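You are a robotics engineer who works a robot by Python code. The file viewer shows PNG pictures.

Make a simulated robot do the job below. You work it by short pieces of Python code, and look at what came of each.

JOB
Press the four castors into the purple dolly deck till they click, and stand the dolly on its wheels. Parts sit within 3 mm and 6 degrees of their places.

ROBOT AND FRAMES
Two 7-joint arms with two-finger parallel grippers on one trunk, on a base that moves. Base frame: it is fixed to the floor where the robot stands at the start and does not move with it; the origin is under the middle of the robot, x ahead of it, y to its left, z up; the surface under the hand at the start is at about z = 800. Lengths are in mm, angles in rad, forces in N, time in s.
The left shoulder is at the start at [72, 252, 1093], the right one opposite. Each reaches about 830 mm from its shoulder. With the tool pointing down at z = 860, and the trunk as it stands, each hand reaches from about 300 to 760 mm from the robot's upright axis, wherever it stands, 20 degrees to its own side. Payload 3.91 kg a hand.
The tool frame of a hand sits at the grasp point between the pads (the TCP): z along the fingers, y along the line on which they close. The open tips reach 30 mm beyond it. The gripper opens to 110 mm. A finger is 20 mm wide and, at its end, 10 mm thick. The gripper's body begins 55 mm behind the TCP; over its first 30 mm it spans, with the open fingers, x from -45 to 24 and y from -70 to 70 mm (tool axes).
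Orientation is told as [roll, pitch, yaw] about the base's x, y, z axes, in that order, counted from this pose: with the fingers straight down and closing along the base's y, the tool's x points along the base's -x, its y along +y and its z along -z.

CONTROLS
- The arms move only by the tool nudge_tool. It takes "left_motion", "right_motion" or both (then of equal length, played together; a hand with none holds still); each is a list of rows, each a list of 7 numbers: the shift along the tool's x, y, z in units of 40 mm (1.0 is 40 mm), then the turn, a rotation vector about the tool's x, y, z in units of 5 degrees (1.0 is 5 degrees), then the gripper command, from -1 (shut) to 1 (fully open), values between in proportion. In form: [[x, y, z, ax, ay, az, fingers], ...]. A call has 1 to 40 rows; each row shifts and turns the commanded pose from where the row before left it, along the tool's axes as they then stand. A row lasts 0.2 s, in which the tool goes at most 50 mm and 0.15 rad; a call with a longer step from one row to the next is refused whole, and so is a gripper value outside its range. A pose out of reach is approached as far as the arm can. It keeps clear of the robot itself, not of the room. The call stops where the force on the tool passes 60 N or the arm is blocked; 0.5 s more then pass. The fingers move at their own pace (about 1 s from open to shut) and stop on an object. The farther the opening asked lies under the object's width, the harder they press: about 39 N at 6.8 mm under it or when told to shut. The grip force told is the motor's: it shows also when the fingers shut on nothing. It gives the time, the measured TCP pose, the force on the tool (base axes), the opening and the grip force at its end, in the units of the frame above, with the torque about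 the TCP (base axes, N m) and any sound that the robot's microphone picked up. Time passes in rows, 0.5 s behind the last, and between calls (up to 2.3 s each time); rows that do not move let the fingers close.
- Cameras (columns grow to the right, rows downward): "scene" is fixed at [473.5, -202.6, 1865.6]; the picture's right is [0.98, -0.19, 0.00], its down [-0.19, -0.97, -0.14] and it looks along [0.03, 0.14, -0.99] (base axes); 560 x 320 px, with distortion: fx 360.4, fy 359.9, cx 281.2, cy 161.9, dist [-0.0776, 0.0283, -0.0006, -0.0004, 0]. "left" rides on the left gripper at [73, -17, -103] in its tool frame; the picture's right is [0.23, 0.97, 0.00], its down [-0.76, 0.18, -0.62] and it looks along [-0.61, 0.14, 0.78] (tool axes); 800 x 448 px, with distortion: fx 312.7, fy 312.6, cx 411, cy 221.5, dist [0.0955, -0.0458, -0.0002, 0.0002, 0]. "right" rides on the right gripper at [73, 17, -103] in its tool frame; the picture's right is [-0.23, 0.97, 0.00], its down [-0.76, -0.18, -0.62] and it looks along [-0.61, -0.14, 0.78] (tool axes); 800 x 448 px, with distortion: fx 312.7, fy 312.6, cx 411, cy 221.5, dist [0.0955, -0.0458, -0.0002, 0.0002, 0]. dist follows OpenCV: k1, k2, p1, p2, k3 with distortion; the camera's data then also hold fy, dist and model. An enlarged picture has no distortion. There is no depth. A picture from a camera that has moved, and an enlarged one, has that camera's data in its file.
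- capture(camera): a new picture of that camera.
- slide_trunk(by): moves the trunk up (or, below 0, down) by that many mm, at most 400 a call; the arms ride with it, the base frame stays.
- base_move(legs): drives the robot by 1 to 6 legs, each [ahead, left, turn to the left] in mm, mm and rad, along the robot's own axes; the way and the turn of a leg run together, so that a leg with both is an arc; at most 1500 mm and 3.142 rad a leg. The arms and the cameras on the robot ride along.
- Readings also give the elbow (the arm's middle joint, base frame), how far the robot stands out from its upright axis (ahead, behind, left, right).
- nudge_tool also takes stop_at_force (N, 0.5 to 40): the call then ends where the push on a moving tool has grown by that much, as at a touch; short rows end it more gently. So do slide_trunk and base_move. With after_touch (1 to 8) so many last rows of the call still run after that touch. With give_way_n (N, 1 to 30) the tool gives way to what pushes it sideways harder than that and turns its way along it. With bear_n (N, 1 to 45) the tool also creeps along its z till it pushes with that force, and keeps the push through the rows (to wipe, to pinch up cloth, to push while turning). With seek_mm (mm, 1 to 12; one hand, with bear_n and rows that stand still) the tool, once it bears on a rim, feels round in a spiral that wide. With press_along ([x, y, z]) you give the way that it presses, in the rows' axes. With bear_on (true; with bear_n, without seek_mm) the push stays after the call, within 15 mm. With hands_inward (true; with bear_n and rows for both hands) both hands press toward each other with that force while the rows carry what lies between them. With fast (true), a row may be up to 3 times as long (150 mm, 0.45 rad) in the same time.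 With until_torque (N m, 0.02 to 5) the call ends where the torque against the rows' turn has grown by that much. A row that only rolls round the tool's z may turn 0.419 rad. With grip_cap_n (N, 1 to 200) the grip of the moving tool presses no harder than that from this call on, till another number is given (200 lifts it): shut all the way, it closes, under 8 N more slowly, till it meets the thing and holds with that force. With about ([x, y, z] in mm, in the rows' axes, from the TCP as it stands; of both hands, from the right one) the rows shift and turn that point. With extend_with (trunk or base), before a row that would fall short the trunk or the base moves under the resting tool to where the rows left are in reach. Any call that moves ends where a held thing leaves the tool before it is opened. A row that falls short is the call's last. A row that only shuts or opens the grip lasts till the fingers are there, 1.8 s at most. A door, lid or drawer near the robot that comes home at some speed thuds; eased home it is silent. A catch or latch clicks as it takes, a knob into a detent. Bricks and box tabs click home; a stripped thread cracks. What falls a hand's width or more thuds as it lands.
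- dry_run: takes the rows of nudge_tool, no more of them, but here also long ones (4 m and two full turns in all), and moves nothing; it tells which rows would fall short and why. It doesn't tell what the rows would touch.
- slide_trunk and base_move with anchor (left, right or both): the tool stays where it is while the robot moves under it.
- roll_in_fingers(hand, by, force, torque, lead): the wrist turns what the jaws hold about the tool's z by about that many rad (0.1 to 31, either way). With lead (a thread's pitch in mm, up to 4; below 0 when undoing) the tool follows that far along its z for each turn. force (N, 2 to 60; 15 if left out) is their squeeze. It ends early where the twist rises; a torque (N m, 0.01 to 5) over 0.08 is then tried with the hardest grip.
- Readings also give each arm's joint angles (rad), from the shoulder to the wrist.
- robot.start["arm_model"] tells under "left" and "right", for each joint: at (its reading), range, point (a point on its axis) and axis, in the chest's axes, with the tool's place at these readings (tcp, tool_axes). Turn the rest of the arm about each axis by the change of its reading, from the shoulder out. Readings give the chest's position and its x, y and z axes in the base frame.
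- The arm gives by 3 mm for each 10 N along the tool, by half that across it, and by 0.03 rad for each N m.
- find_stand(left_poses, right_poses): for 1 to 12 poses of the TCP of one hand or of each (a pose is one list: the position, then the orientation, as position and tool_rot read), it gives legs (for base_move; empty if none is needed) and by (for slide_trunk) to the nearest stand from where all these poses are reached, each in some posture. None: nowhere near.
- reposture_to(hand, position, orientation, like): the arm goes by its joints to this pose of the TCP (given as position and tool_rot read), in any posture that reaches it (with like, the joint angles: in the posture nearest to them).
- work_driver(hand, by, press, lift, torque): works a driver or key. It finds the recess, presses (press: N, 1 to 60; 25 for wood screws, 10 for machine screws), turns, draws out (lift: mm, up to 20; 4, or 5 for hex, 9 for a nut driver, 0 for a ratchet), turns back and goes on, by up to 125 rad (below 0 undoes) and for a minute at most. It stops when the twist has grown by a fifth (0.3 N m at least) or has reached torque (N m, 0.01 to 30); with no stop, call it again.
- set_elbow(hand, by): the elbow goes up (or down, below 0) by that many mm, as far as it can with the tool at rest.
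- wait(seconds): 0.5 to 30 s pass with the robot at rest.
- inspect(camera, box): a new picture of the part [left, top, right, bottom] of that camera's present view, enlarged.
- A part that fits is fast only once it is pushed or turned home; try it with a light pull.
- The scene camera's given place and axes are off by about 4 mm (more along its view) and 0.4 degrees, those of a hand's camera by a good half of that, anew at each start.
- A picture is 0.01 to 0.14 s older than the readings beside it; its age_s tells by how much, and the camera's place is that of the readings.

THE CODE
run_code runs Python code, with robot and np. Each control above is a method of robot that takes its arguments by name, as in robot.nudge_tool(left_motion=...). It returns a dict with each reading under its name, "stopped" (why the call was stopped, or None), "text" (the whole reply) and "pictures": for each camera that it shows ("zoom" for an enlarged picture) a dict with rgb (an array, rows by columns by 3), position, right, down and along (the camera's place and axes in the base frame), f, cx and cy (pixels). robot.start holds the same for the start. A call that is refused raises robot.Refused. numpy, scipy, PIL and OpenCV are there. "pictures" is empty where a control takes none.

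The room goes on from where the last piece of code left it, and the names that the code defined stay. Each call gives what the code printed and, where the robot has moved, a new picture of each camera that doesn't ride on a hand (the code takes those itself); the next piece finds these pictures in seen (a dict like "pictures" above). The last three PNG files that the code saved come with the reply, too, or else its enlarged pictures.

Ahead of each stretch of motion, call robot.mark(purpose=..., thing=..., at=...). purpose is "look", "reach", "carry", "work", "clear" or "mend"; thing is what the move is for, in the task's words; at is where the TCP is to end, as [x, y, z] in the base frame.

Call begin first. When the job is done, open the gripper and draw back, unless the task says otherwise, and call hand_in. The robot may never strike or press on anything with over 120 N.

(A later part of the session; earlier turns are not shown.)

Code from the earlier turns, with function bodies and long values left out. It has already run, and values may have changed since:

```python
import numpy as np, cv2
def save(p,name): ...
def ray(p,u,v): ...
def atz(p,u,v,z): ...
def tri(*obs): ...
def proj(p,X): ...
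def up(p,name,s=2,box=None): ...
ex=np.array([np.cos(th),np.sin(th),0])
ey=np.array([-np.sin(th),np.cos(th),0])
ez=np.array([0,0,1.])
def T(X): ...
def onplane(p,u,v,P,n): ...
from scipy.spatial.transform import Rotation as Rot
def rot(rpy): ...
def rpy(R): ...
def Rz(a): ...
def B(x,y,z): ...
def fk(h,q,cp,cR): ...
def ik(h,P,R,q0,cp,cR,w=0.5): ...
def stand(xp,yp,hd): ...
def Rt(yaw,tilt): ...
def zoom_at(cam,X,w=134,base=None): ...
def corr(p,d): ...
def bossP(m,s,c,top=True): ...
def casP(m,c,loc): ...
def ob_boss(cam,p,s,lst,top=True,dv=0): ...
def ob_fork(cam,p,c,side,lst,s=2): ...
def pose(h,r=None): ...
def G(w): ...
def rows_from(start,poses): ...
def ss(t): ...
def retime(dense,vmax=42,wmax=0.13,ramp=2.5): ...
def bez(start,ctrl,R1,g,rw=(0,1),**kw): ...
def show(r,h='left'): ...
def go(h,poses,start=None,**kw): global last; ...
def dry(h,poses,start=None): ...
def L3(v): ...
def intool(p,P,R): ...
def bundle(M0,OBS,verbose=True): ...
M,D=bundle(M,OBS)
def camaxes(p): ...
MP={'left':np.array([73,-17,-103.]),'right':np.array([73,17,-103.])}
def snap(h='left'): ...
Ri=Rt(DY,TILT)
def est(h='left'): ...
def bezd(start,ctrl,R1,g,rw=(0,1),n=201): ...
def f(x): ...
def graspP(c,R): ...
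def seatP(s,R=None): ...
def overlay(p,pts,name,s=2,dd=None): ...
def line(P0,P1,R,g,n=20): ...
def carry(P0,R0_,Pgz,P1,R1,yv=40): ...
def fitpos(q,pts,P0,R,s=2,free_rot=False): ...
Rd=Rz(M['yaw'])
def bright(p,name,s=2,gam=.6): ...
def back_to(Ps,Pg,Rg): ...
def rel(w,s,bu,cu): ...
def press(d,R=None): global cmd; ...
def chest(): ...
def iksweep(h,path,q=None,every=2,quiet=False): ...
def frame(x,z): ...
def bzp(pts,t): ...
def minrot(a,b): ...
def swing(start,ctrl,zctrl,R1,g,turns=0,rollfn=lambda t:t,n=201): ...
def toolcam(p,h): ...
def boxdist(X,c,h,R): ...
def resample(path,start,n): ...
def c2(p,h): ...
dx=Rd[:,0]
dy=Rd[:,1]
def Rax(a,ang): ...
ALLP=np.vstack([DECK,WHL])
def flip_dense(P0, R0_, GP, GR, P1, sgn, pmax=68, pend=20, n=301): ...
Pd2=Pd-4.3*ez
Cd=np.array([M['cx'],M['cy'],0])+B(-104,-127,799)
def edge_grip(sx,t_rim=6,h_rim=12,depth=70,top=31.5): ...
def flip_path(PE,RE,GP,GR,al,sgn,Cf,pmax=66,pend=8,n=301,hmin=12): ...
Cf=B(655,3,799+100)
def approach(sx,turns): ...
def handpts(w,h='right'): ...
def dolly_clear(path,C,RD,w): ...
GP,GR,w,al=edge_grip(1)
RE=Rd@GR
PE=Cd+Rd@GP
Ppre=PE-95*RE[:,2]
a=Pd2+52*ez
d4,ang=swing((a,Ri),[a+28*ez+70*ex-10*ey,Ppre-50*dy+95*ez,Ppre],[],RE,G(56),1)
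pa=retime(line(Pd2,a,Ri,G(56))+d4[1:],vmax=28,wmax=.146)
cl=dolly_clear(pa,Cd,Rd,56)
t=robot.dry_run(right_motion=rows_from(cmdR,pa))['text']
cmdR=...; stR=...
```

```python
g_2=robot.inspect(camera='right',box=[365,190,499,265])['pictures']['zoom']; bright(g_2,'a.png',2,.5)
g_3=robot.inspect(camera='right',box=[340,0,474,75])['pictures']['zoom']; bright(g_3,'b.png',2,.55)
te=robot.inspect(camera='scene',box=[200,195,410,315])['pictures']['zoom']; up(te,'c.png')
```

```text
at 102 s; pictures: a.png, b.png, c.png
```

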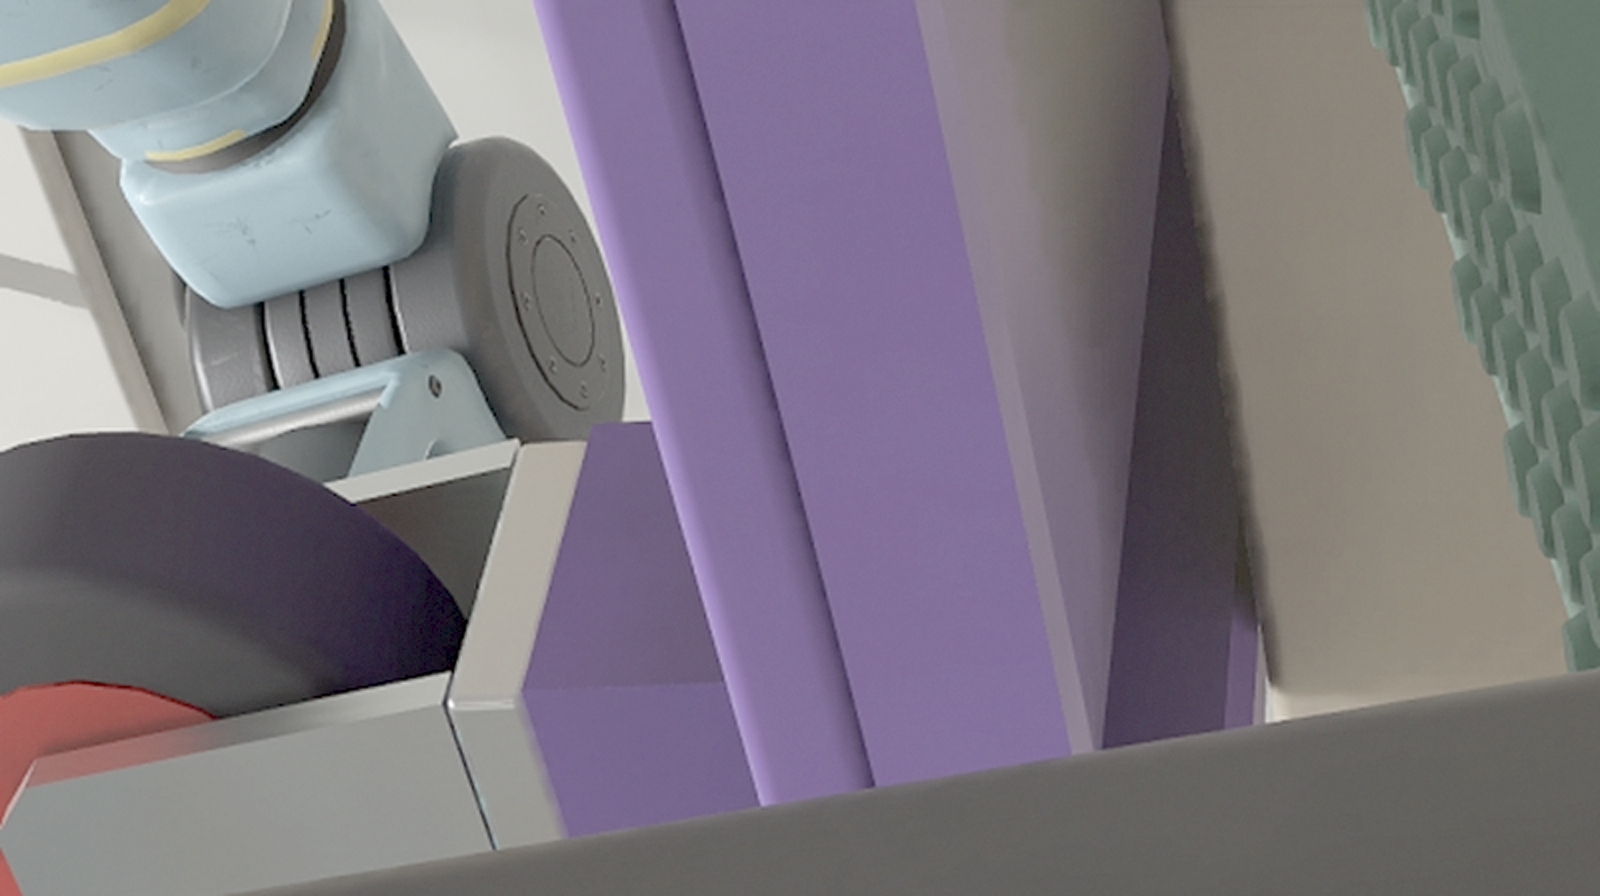

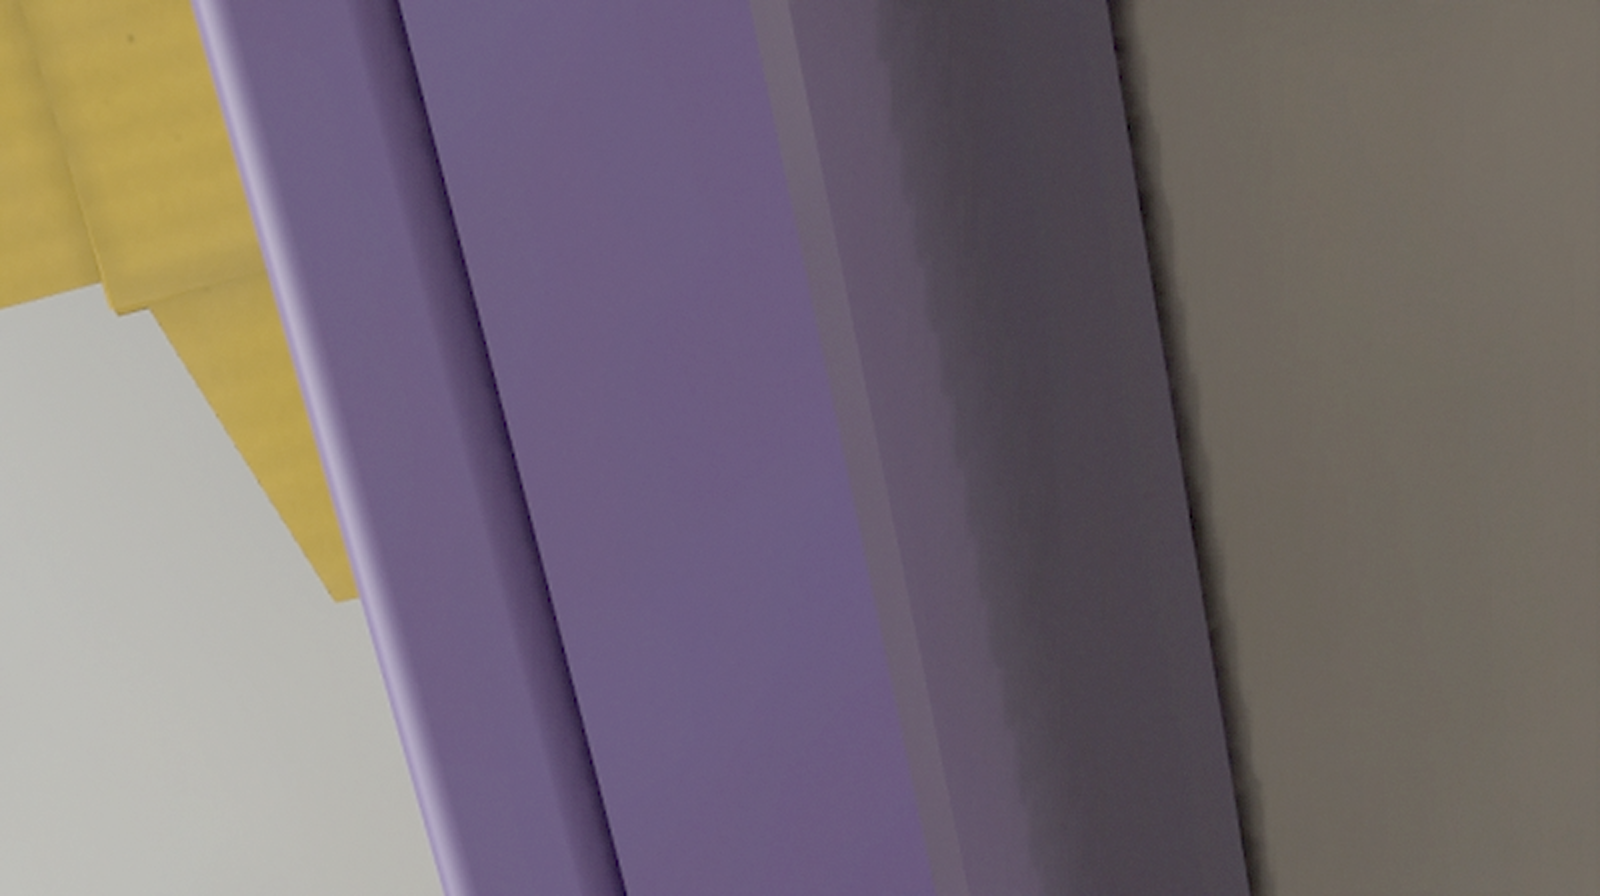

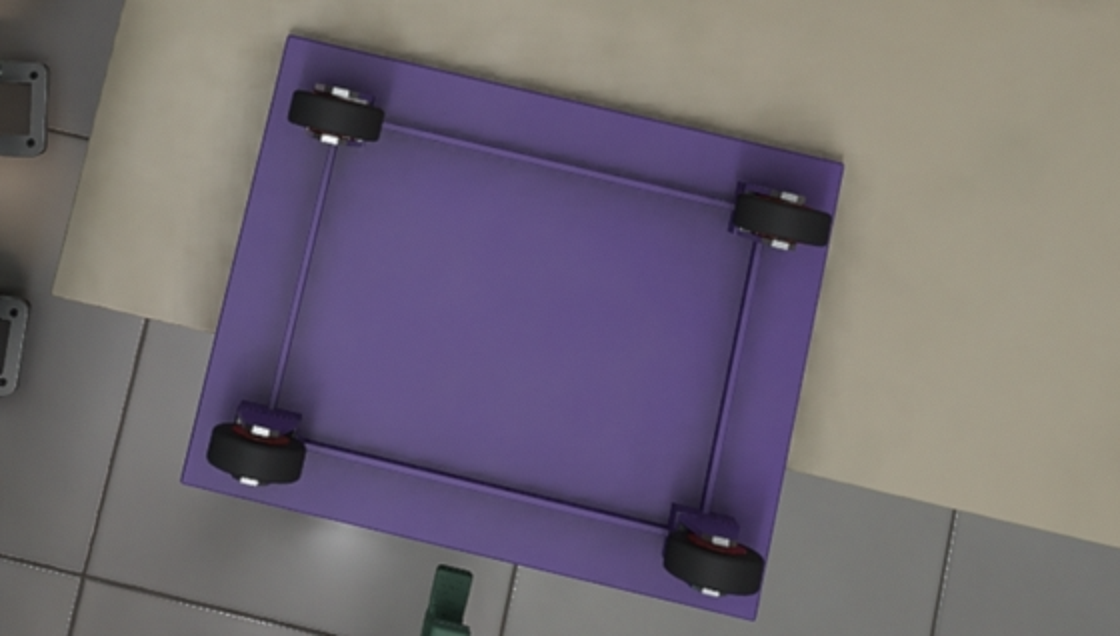

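```python
def worldcam(p,h,st):
    q=toolcam(p,h); P,R=st; q['position']=P+R@q['position']
    for k in ('right','down','along'): q[k]=R@q[k]
    return q
stC=(cmdR[0],stR[1])
qs=corr(te,D['scene'])
cs=[atz(qs,u/2,v/2,818) for u,v in [(289,35),(843,162),(755,620),(181,482)]]; print('deck corners',[T(c) for c in cs],T(np.mean(cs,0)))
print('yaw',np.degrees(np.arctan2(*(cs[2]-cs[3]+cs[1]-cs[0])[[1,0]])),'size',np.linalg.norm(cs[2]-cs[3]),np.linalg.norm(cs[0]-cs[3]))
print('table edge',[T(atz(qs,u/2,v/2,799)) for u,v in [(54,295),(213,331),(789,468),(1119,545)]])
ft=stC[0]+stC[1]@np.array([0,-30,30]); print('finger tip model',T(ft),'seen',T(atz(qs,456/2,567/2,ft[2])))
q2=worldcam(g_2,'right',stC); q3_=worldcam(g_3,'right',stC)
b3=Cd+Rd@np.array([-120.5,-88.2,41.5])
o=fitpos(q2,[((17,14,0),(591,424)),((17,-14,0),(523,689)),((16,14,5.3),(517,438)),((16,-14,5.3),(445,708)),((9,-14,39.3),(25,789))],b3,Rd); print('s3 boss',T(o[0]),o[2],T(b3))
ye=T(o[0])[1]-37
for q_,rows in ((q2,[[(536,0),(676,0),(915,0),(945,0)],[(762,805),(875,786),(1071,755),(1097,752)]]),(q3_,[[(191,0),(401,0),(747,0),(788,0)],[(443,895),(629,895),(936,895),(972,895)]])):
    for row in rows:
        X=[onplane(q_,u/2,v/2,B(0,ye,0),ey) for u,v in row[:3]]; print([T(x) for x in X],'rim inner',T(atz(q_,row[3][0]/2,row[3][1]/2,X[2][2])))
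print('table edge R',[T(atz(q3_,u/2,v/2,X[2][2])) for u,v in [(1105,0),(1250,895)]],T(atz(q2,1160/2,0,X[2][2])))
print('floor',T(onplane(q2,1168/2,75/2,o[0]-35*ex,ex)),T(onplane(q2,1102/2,748/2,o[0]-35*ex,ex)),T(onplane(q2,1225/2,728/2,o[0]-35*ex,ex)))
```

```text
deck corners [array([428.07,  19.46, 818.  ]), array([746.09,  21.08, 818.  ]), array([ 747.53, -228.5 ,  818.  ]), array([ 428.28, -229.19,  818.  ])] [ 587.49 -104.29  818.  ]
yaw -23.5926819380201 size 319.24988784884863 248.6424640211965
table edge [array([ 332.33, -151.52,  799.  ]), array([ 424.22, -150.37,  799.  ]), array([ 753.88, -149.7 ,  799.  ]), array([ 939.76, -148.55,  799.  ])]
finger tip model [ 589.54 -262.28  835.61] seen [ 583.01 -234.32  835.61]
s3 boss [ 471.06 -193.91  841.86] 3.0813534579565385 [ 468.75 -194.44  840.5 ]
[array([ 558.82, -230.91,  818.63]), array([ 558.03, -230.91,  811.51]), array([ 556.71, -230.91,  799.63])] rim inner [ 552.05 -224.21  799.63]
[array([ 500.28, -230.91,  818.88]), array([ 501.59, -230.91,  811.75]), array([ 503.64, -230.91,  799.83])] rim inner [ 496.72 -223.95  799.83]
[array([ 652.82, -230.91,  818.58]), array([ 651.2 , -230.91,  811.28]), array([ 648.6 , -230.91,  799.52])] rim inner [ 647.88 -224.64  799.52]
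[array([ 623.14, -230.91,  818.73]), array([ 621.77, -230.91,  811.37]), array([ 619.55, -230.91,  799.5 ])] rim inner [ 617.68 -224.65  799.5 ]
table edge R [array([ 639.54, -152.21,  799.5 ]), array([ 596.09, -152.35,  799.5 ])] [ 502.65 -153.26  799.5 ]
floor [436.06 -68.84 812.66] [ 436.06 -164.    812.54] [ 436.06 -162.18  802.5 ]
at 102 s; pictures: none, as the robot has not moved
```

```python
Cd=B(589,-105.7,799.6)
GP,GR,w,al=edge_grip(1,6.3,12,68.5,31.5); RE=Rd@GR; PE=Cd+Rd@GP; print(T(PE),w,np.degrees(al))
path=bez(cmdR,[PE-60*RE[:,2],PE-30*RE[:,2]],RE,G(48),vmax=22,ramp=1.5)+[(PE-d*RE[:,2],RE,G(48)) for d in (19,10,4,0)]
path=bez(cmdR,[PE-60*RE[:,2],PE],RE,G(48),vmax=16,ramp=2.5)
robot.mark(purpose='reach',thing='dolly',at=L3(PE))
r=go('right',path,cmdR); cmdR=(PE,RE)
g_4=robot.inspect(camera='right',box=[250,70,600,266])['pictures']['zoom']; bright(g_4,'a.png',2,.6)
bright(robot.inspect(camera='left',box=[0,70,240,204])['pictures']['zoom'],'b.png',1,.6)
```

```text
[ 589.21 -194.07  818.43] 25.492927600844617 10.919688617217574
t 104.1 pos [460.1, -414.7, 818.3] T [ 588.32 -193.76  818.3 ] rot [-1.758, -0.004, 2.727] F [-0.6, -0.2, 1.1] Tq [-0.01, -0.01, -0.02] w 47.5 0.0
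   q [1.126, 0.59, -1.026, 1.456, -0.286, 0.791, -0.461] elbowT [ 383.05 -596.66  861.2 ] chest [26.0, -246.5, 1101.8]
   >> right joints allow a turn about the tool's z of: [4.189, -2.967]
   >> stops so far: 1
at 104 s; pictures: scene, a.png, b.png
```

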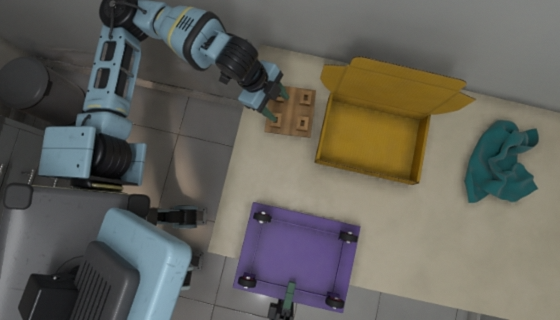

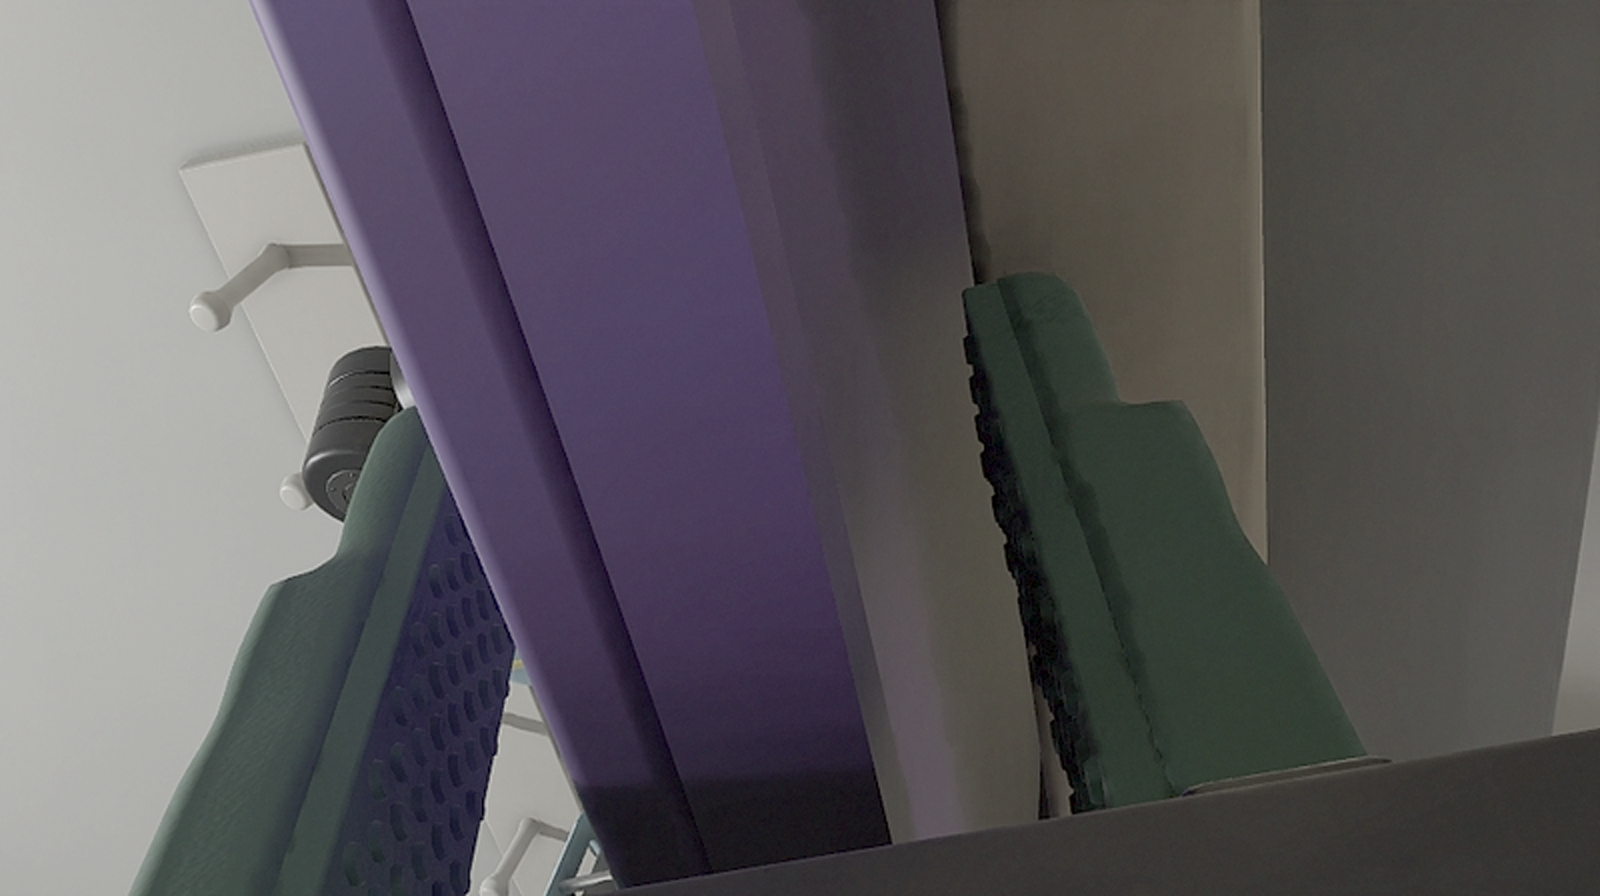

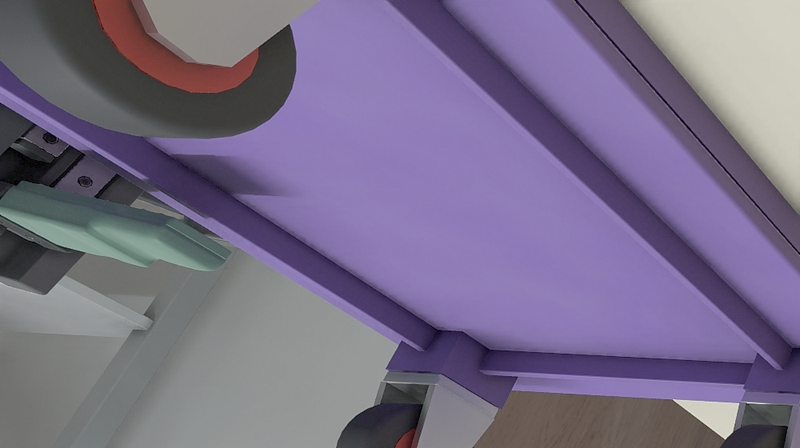

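```python
r=go('right',[(PE,RE,-1)],cmdR)
g_5=robot.inspect(camera='right',box=[250,70,600,266])['pictures']['zoom']; bright(g_5,'a.png',2,.6)
bright(robot.inspect(camera='left',box=[0,70,240,204])['pictures']['zoom'],'b.png',1,.6)
```

```text
t 104.7 pos [460.3, -415.8, 819.0] T [ 588.95 -194.69  819.  ] rot [-1.766, -0.001, 2.73] F [1.0, -0.7, 0.2] Tq [0.73, -0.51, 0.22] w 25.3 39.3
   q [1.122, 0.586, -1.019, 1.449, -0.284, 0.799, -0.466] elbowT [ 379.02 -592.97  854.7 ] chest [25.8, -246.4, 1101.9]
   >> left_mean force: [0.0, -0.1, 0.37]
   >> right_mean force: [0.13, -0.62, 0.94]
   >> right joints allow a turn about the tool's z of: [4.189, -2.967]
   >> stops so far: 1
at 105 s; pictures: scene, a.png, b.png
```

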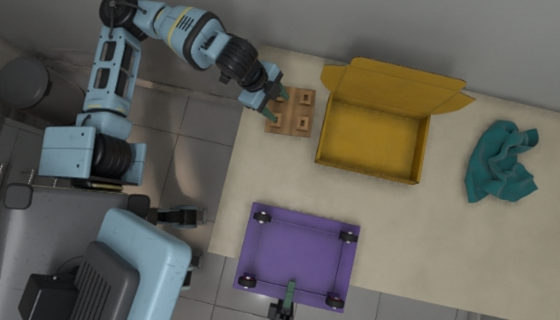

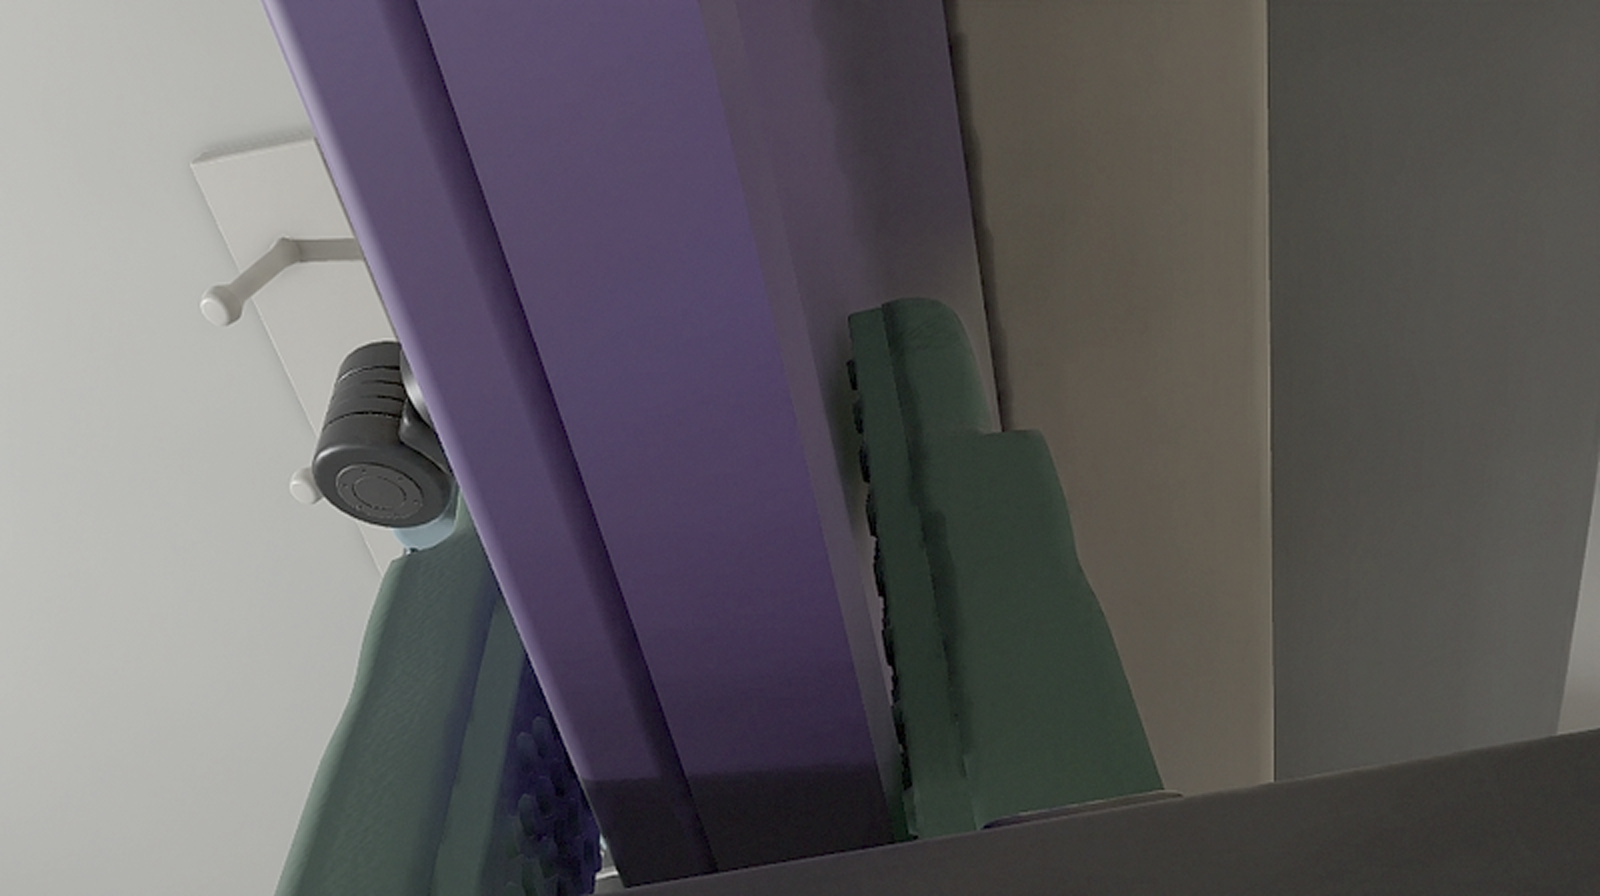

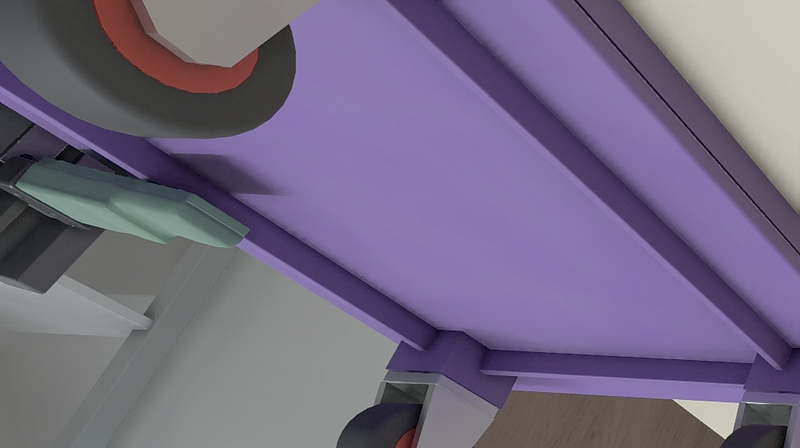

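```python
ZT=799.6
GP,GR0,w,al0=edge_grip(1,6.3,12,68.5,31.5)
al=al0+np.radians(1.0); GR=Rax([1,0,0],np.radians(1.0))@GR0
DECK=np.array([(x,y,z) for x in np.linspace(-160,160,9) for y in (-125,125) for z in (0,20)],float)
WHL=np.array([(sx*120.5+25*np.cos(t),sy*88.2+w_,75+25*np.sin(t)) for sx in (-1,1) for sy in (-1,1) for w_ in (-9,9) for t in np.linspace(0,2*np.pi,24,endpoint=False)])
ALLP=np.vstack([DECK,WHL]); PTS=(ALLP-GP)@GR
RE1=Rd@GR
def tool_R(p,ro): return Rax(dx,-(np.radians(p)+al))@RE1@Rz(ro)   # p: pitch of the tool below level
def phase1(n=101):
    out=[]
    for t in np.linspace(0,1,n):
        p=-np.degrees(al0)+(62+np.degrees(al0))*t; R=tool_R(p,0)
        P=PE+dy*100*t**1.8; P[2]=ZT-(PTS@R.T)[:,2].min()+15*ss(t/.8)-3.7*(1-min(1,t*8))
        out.append((P,R,-1))
    return out
def report(path,every=2):
    hp=handpts(25)
    for i,(P,R,_) in enumerate(path):
        if i%every and i!=len(path)-1: continue
        X=P+PTS@R.T; H=P+hp@R.T; A=np.array([ex,ey,ez]).T
        print(i,T(P).round(0),'low',round(X[:,2].min()-ZT,1),'box',round(boxdist(X,B(726,275,833),np.array([151,104,35]),A)),'hand-table',round(boxdist(H,B(900,174,750),np.array([570,326,50]),A)),'Lhand',round(boxdist(X,B(420,280,1050),np.array([80,75,110]),A)),'ymax',round((X@ey).max()))
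f1=retime(phase1(),vmax=24,wmax=.1,ramp=4); print(len(f1)); report(f1)
q6=iksweep('right',f1,every=4)
Cf=B(655,5,ZT+100); Rf=Rd@Rax([0,1,0],np.pi); PF=Cf+Rf@GP
def phase2(P1,n=201,pend=6):
    out=[]
    for t in np.linspace(0,1,n):
        dn=1-np.cos(np.clip((t-.55)/.45,0,1)*np.pi/2); u=min(t/.85,1); ro=-np.pi*(u if u<.7 else .7+(u-.7)-(u-.7)**2/.6)/.85
        R=tool_R(62-(62-pend-np.degrees(al))*dn,ro); d_=PF-P1
        out.append([P1+dx*(d_@dx)*ss((t-.45)/.55)+dy*(d_@dy)*ss((t-.6)/.4),R,ZT-(PTS@R.T)[:,2].min()+15-5*ss((t-.8)/.2)])
    from scipy.spatial import ConvexHull
    zs_=np.array([o[2] for o in out]); tt=np.linspace(0,1,n); hull=ConvexHull(np.c_[np.r_[tt,0,1],np.r_[zs_,0,0]]); idx=sorted(i for i in hull.vertices if i<n)
    ze=np.interp(tt,tt[idx],zs_[idx])
    return [(np.array([o[0][0],o[0][1],z]),o[1],-1) for o,z in zip(out,ze)]
f2=retime(phase2(f1[-1][0]),vmax=24,wmax=.11,ramp=4); print(len(f2)); report(f2,3)
iksweep('right',f2+[(PF,Rf@GR,-1)],q6,every=6)
dry('right',f1[1::2]+f2[1::2]+[(PF,Rf@GR,-1)],cmdR)
```

```text
17
0 [ 589. -194.  821.] low -3.4 box 151 hand-table 10 Lhand 216 ymax 20
2 [ 589. -193.  845.] low -0.7 box 152 hand-table 26 Lhand 207 ymax 19
4 [ 589. -187.  886.] low 3.0 box 154 hand-table 61 Lhand 194 ymax 17
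6 [ 589. -176.  927.] low 7.1 box 151 hand-table 96 Lhand 183 ymax 26
8 [ 589. -161.  963.] low 11.2 box 143 hand-table 129 Lhand 176 ymax 33
10 [ 589. -143.  993.] low 14.3 box 137 hand-table 156 Lhand 174 ymax 37
12 [ 589. -120. 1013.] low 15.0 box 135 hand-table 175 Lhand 177 ymax 37
14 [ 589. -101. 1023.] low 15.0 box 135 hand-table 185 Lhand 182 ymax 36
16 [ 589.  -94. 1025.] low 15.0 box 135 hand-table 188 Lhand 183 ymax 36
0 [ 589. -194.  821.] [ 1.13  0.59 -1.03  1.46 -0.29  0.78 -0.45] 0.0 el [ 381. -596.  862.] wr [ 590. -381.  788.]
4 [ 589. -187.  886.] [ 1.5   0.77 -1.32  1.74 -0.47  0.47 -0.03] 0.0 el [ 428. -635.  951.] wr [ 590. -376.  905.]
8 [ 589. -161.  963.] [ 2.15  0.72 -1.76  1.86 -0.95  0.43  0.86] 0.0 el [ 478. -612. 1101.] wr [ 589. -328. 1053.]
12 [ 589. -120. 1013.] [ 2.23  0.47 -1.54  1.69 -1.3   0.98  1.34] 0.0 el [ 503. -535. 1132.] wr [ 589. -240. 1160.]
16 [ 589.  -94. 1025.] [ 2.23  0.29 -1.44  1.52 -1.38  1.26  1.4 ] 0.0 el [ 511. -476. 1136.] wr [ 589. -183. 1193.]
38
0 [ 589.  -94. 1026.] low 15.0 box 134 hand-table 189 Lhand 184 ymax 37
3 [ 589.  -94. 1040.] low 15.0 box 116 hand-table 203 Lhand 205 ymax 58
6 [ 589.  -94. 1060.] low 15.0 box 105 hand-table 222 Lhand 206 ymax 88
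9 [ 589.  -94. 1072.] low 15.0 box 105 hand-table 235 Lhand 168 ymax 111
12 [ 589.  -94. 1076.] low 15.0 box 99 hand-table 242 Lhand 131 ymax 124
15 [ 589.  -94. 1075.] low 15.0 box 100 hand-table 243 Lhand 103 ymax 144
18 [ 589.  -94. 1066.] low 15.0 box 91 hand-table 232 Lhand 95 ymax 153
21 [ 591.  -94. 1053.] low 17.4 box 84 hand-table 217 Lhand 72 ymax 149
24 [ 598.  -94. 1040.] low 15.0 box 87 hand-table 203 Lhand 76 ymax 130
27 [ 610.  -93. 1024.] low 15.0 box 93 hand-table 186 Lhand 106 ymax 105
30 [632. -90. 994.] low 15.0 box 79 hand-table 156 Lhand 120 ymax 97
33 [651. -85. 947.] low 11.8 box 54 hand-table 113 Lhand 92 ymax 124
36 [655. -83. 912.] low 10.0 box 46 hand-table 73 Lhand 82 ymax 131
37 [655. -83. 910.] low 10.0 box 46 hand-table 70 Lhand 82 ymax 131
0 [ 589.  -94. 1026.] [ 2.22  0.29 -1.43  1.52 -1.38  1.27  1.39] 0.0 el [ 511. -476. 1135.] wr [ 589. -183. 1194.]
6 [ 589.  -94. 1060.] [ 2.26  0.27 -1.38  1.48 -1.35  1.34  0.85] 0.0 el [ 509. -471. 1149.] wr [ 589. -183. 1227.]
12 [ 589.  -94. 1076.] [ 2.28  0.27 -1.37  1.46 -1.33  1.36  0.19] 0.0 el [ 507. -468. 1158.] wr [ 589. -183. 1244.]
18 [ 589.  -94. 1066.] [ 2.27  0.27 -1.37  1.47 -1.34  1.34 -0.46] 0.0 el [ 508. -470. 1152.] wr [ 589. -183. 1233.]
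24 [ 598.  -94. 1040.] [ 2.22  0.28 -1.39  1.47 -1.38  1.31 -1.14] 0.0 el [ 511. -471. 1137.] wr [ 598. -184. 1208.]
30 [632. -90. 994.] [ 2.03  0.34 -1.33  1.46 -1.44  1.1  -1.87] 0.0 el [ 512. -493. 1075.] wr [ 632. -215. 1137.]
36 [655. -83. 912.] [ 1.48  0.32 -0.94  1.4  -1.4   0.82 -2.43] 0.0 el [ 464. -499.  919.] wr [ 656. -263.  973.]
38 [655. -83. 881.] [ 1.3   0.22 -0.74  1.33 -1.41  0.88 -2.64] 0.0 el [ 431. -476.  872.] wr [ 656. -269.  920.]
28 every row is in reach
at 105 s; pictures: scene
```

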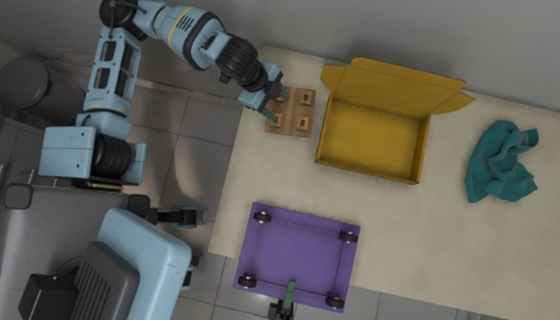

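```python
D1=phase1()
f1a=retime(D1[:42],vmax=22,wmax=.1,ramp=3)
robot.mark(purpose='carry',thing='dolly',at=L3(PF))
r=go('right',f1a,cmdR); cmdR=f1a[-1][:2]; report(f1a[-1:])
g_6=robot.inspect(camera='right',box=[250,70,600,266])['pictures']['zoom']; bright(g_6,'a.png',2,.6)
cL11=robot.capture(camera='left')['pictures']['left']
overlay(cL11,cmdR[0]+PTS[:36]@cmdR[1].T,'b.png',2,D['left'])
```

```text
t 107.3 pos [469.6, -398.7, 930.8] T [ 590.56 -175.29  930.8 ] rot [-1.228, -0.002, 2.732] F [0.1, 0.5, -11.6] Tq [-0.84, 0.38, -0.03] w 25.3 39.2
   q [1.993, 0.777, -1.724, 1.843, -0.6, 0.347, 0.375] elbowT [ 465.97 -630.04 1062.2 ] chest [26.6, -245.8, 1102.5]
   >> right joints allow a turn about the tool's z of: [4.014, -3.84]
   >> stops so far: 1
0 [ 589. -174.  933.] low 7.8 box 149 hand-table 102 Lhand 181 ymax 27
at 107 s; pictures: scene, a.png, b.png
```

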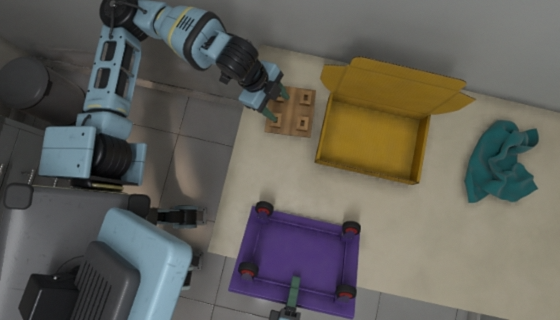

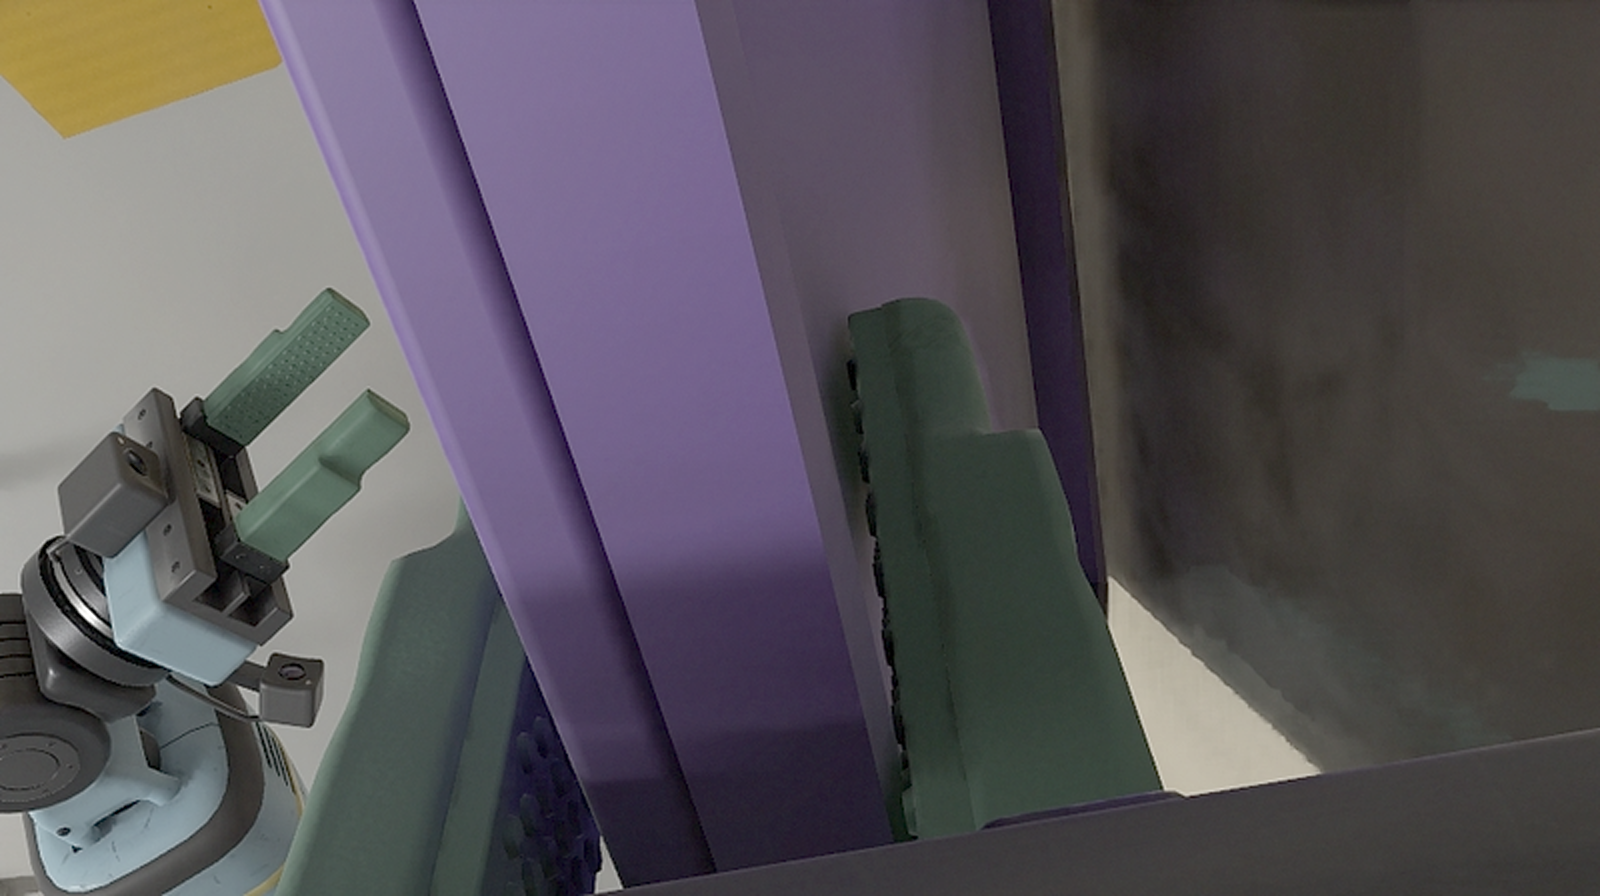

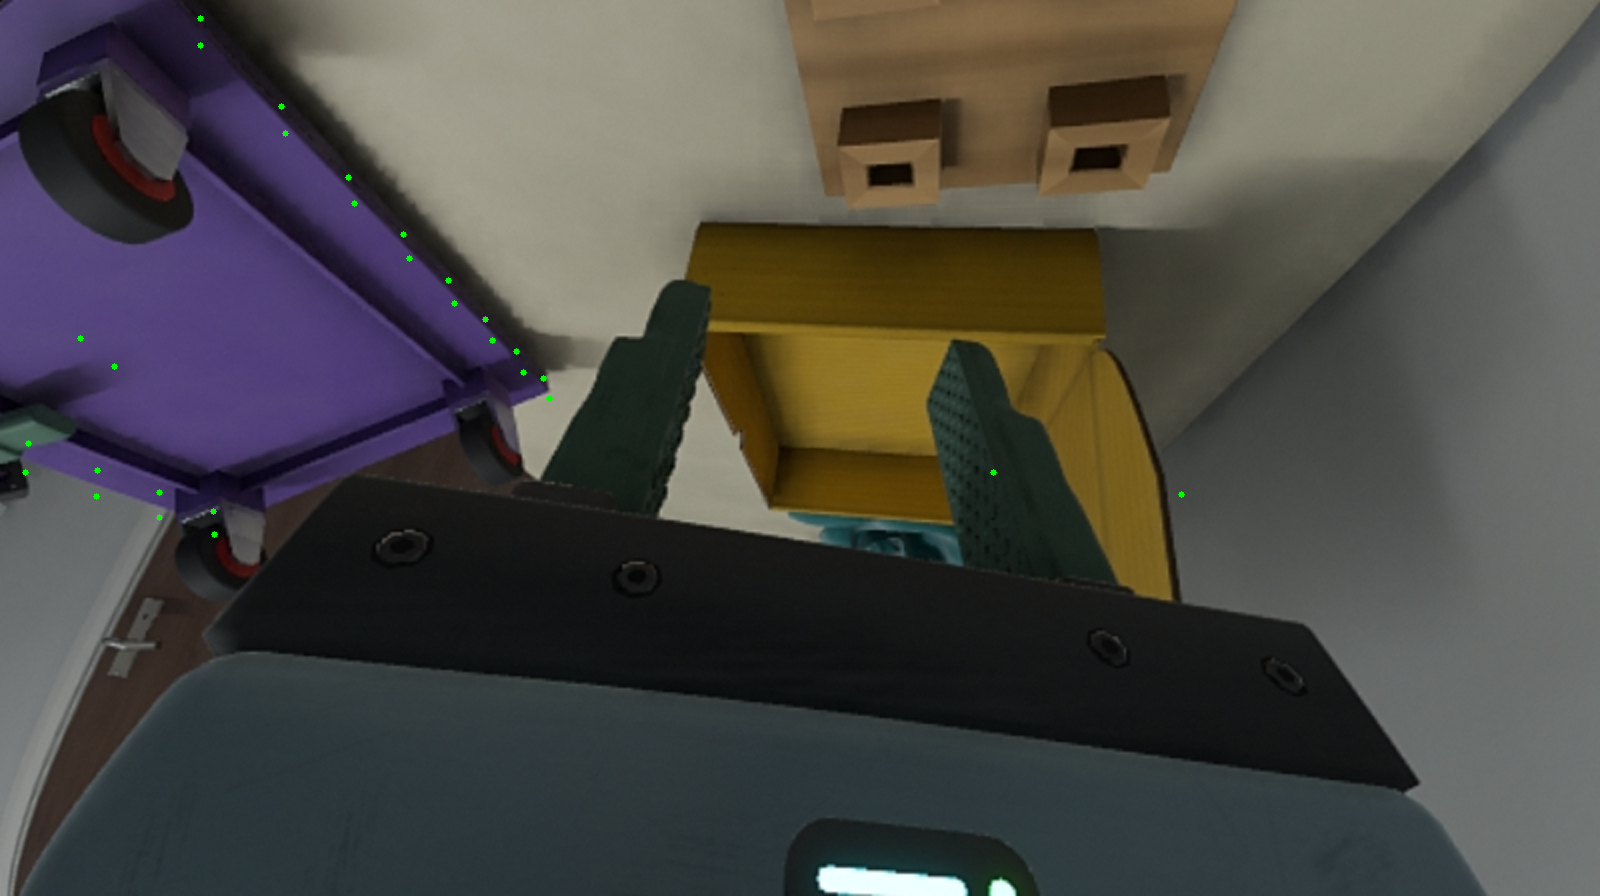

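```python
rest=[(P+ez*7*ss(i/25),R,g) for i,(P,R,g) in enumerate(D1[41:])]
f1b=retime(rest,vmax=22,wmax=.1,ramp=3)
t=robot.dry_run(right_motion=rows_from(cmdR,f1b))['text']; print(t)
if 'every row' in t:
    r=go('right',f1b,cmdR); cmdR=f1b[-1][:2]; report(f1b[-1:])
g_7=robot.inspect(camera='right',box=[250,70,600,266])['pictures']['zoom']; bright(g_7,'a.png',1,.6)
save(robot.capture(camera='left')['pictures']['left'],'b.png')
D2=[(P+ez*7,R,g) for P,R,g in phase2(cmdR[0])]
f2=retime(D2,vmax=24,wmax=.11,ramp=4); print(T(D2[0][0]-cmdR[0])); dry('right',f2+[(PF,Rf@GR,-1)],cmdR)
```

```text
every row is in reach
t 110.5 pos [500.0, -324.7, 1030.5] T [ 588.51  -95.31 1030.5 ] rot [-0.504, 0.002, 2.73] F [0.1, -0.4, -11.9] Tq [-0.4, 0.21, 0.01] w 25.3 39.0
   q [2.714, 0.209, -2.101, 1.532, -0.698, 0.812, 1.098] elbowT [ 462.53 -458.43 1270.9 ] chest [26.8, -247.3, 1101.3]
   >> right joints allow a turn about the tool's z of: [2.269, -4.363]
   >> stops so far: 1
0 [ 589.  -94. 1032.] low 22.0 box 136 hand-table 195 Lhand 181 ymax 36
[0. 0. 0.]
39 every row is in reach
at 110 s; pictures: scene, a.png, b.png
```

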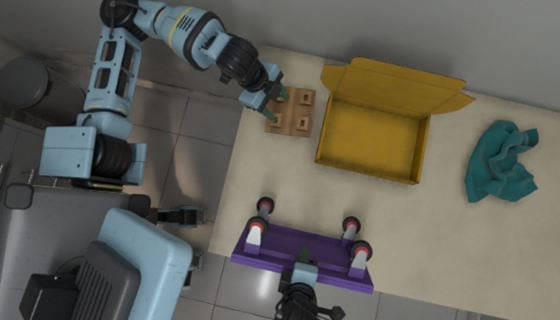

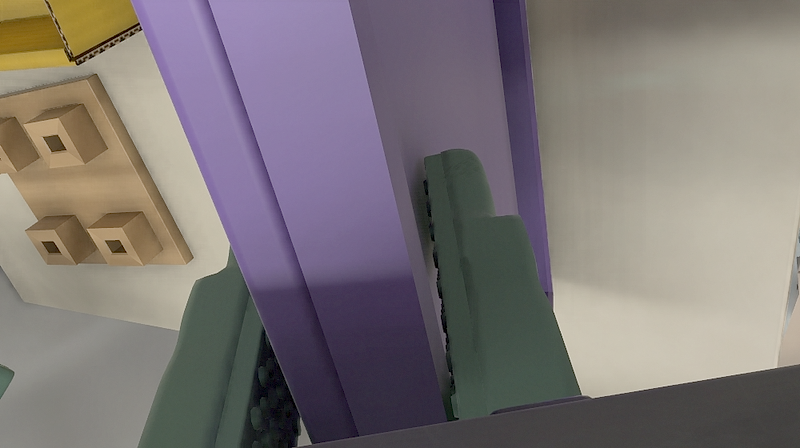

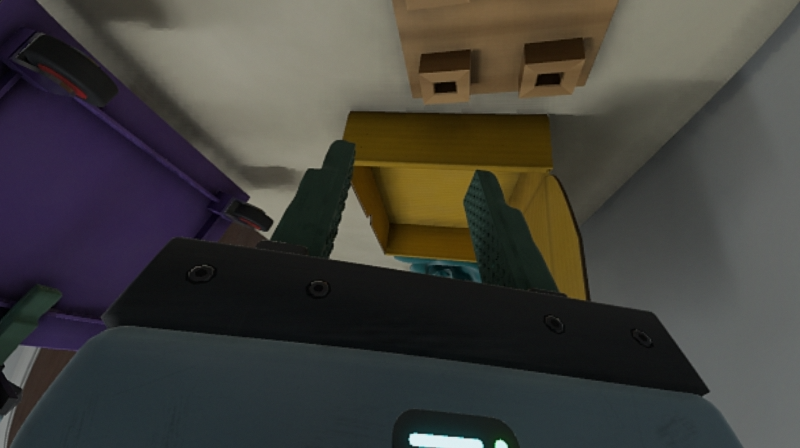

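```python
f2a=retime(D2[:172],vmax=24,wmax=.11,ramp=4)
t=robot.dry_run(right_motion=rows_from(cmdR,f2a))['text']; print(len(f2a),t)
if 'every row' in t:
    robot.mark(purpose='work',thing='dolly',at=L3(f2a[-1][0]))
    r=go('right',f2a,cmdR); cmdR=f2a[-1][:2]; report(f2a[-1:])
g_8=robot.inspect(camera='right',box=[250,70,600,266])['pictures']['zoom']; bright(g_8,'a.png',1,.6)
cR9,stR=est('right'); print(T(stR[0]-cmdR[0]),np.degrees(T(Rot.from_matrix(stR[1]@cmdR[1].T).as_rotvec())))
cL12=robot.capture(camera='left')['pictures']['left']
X=cmdR[0]+PTS[:36]@cmdR[1].T; X=X[(X@ey)>0]
overlay(cL12,X,'b.png',2,D['left'])
```

```text
35 every row is in reach
t 118.1 pos [555.4, -340.3, 975.0] T [645.5  -87.23 975.  ] rot [0.876, 0.004, -0.418] F [-1.3, 0.3, -11.0] Tq [-0.76, 0.33, -0.01] w 25.3 38.8
   q [2.079, 0.398, -1.515, 1.461, -1.223, 0.806, -2.063] elbowT [ 510.91 -510.87 1086.7 ] chest [27.0, -247.2, 1101.0]
   >> right joints allow a turn about the tool's z of: [6.283, -0.873]
   >> stops so far: 1
0 [644. -87. 978.] low 21.1 box 66 hand-table 142 Lhand 103 ymax 112
[ 0.06 -0.8  -3.33] [-0.53  0.23 -0.23]
at 118 s; pictures: scene, a.png, b.png
```

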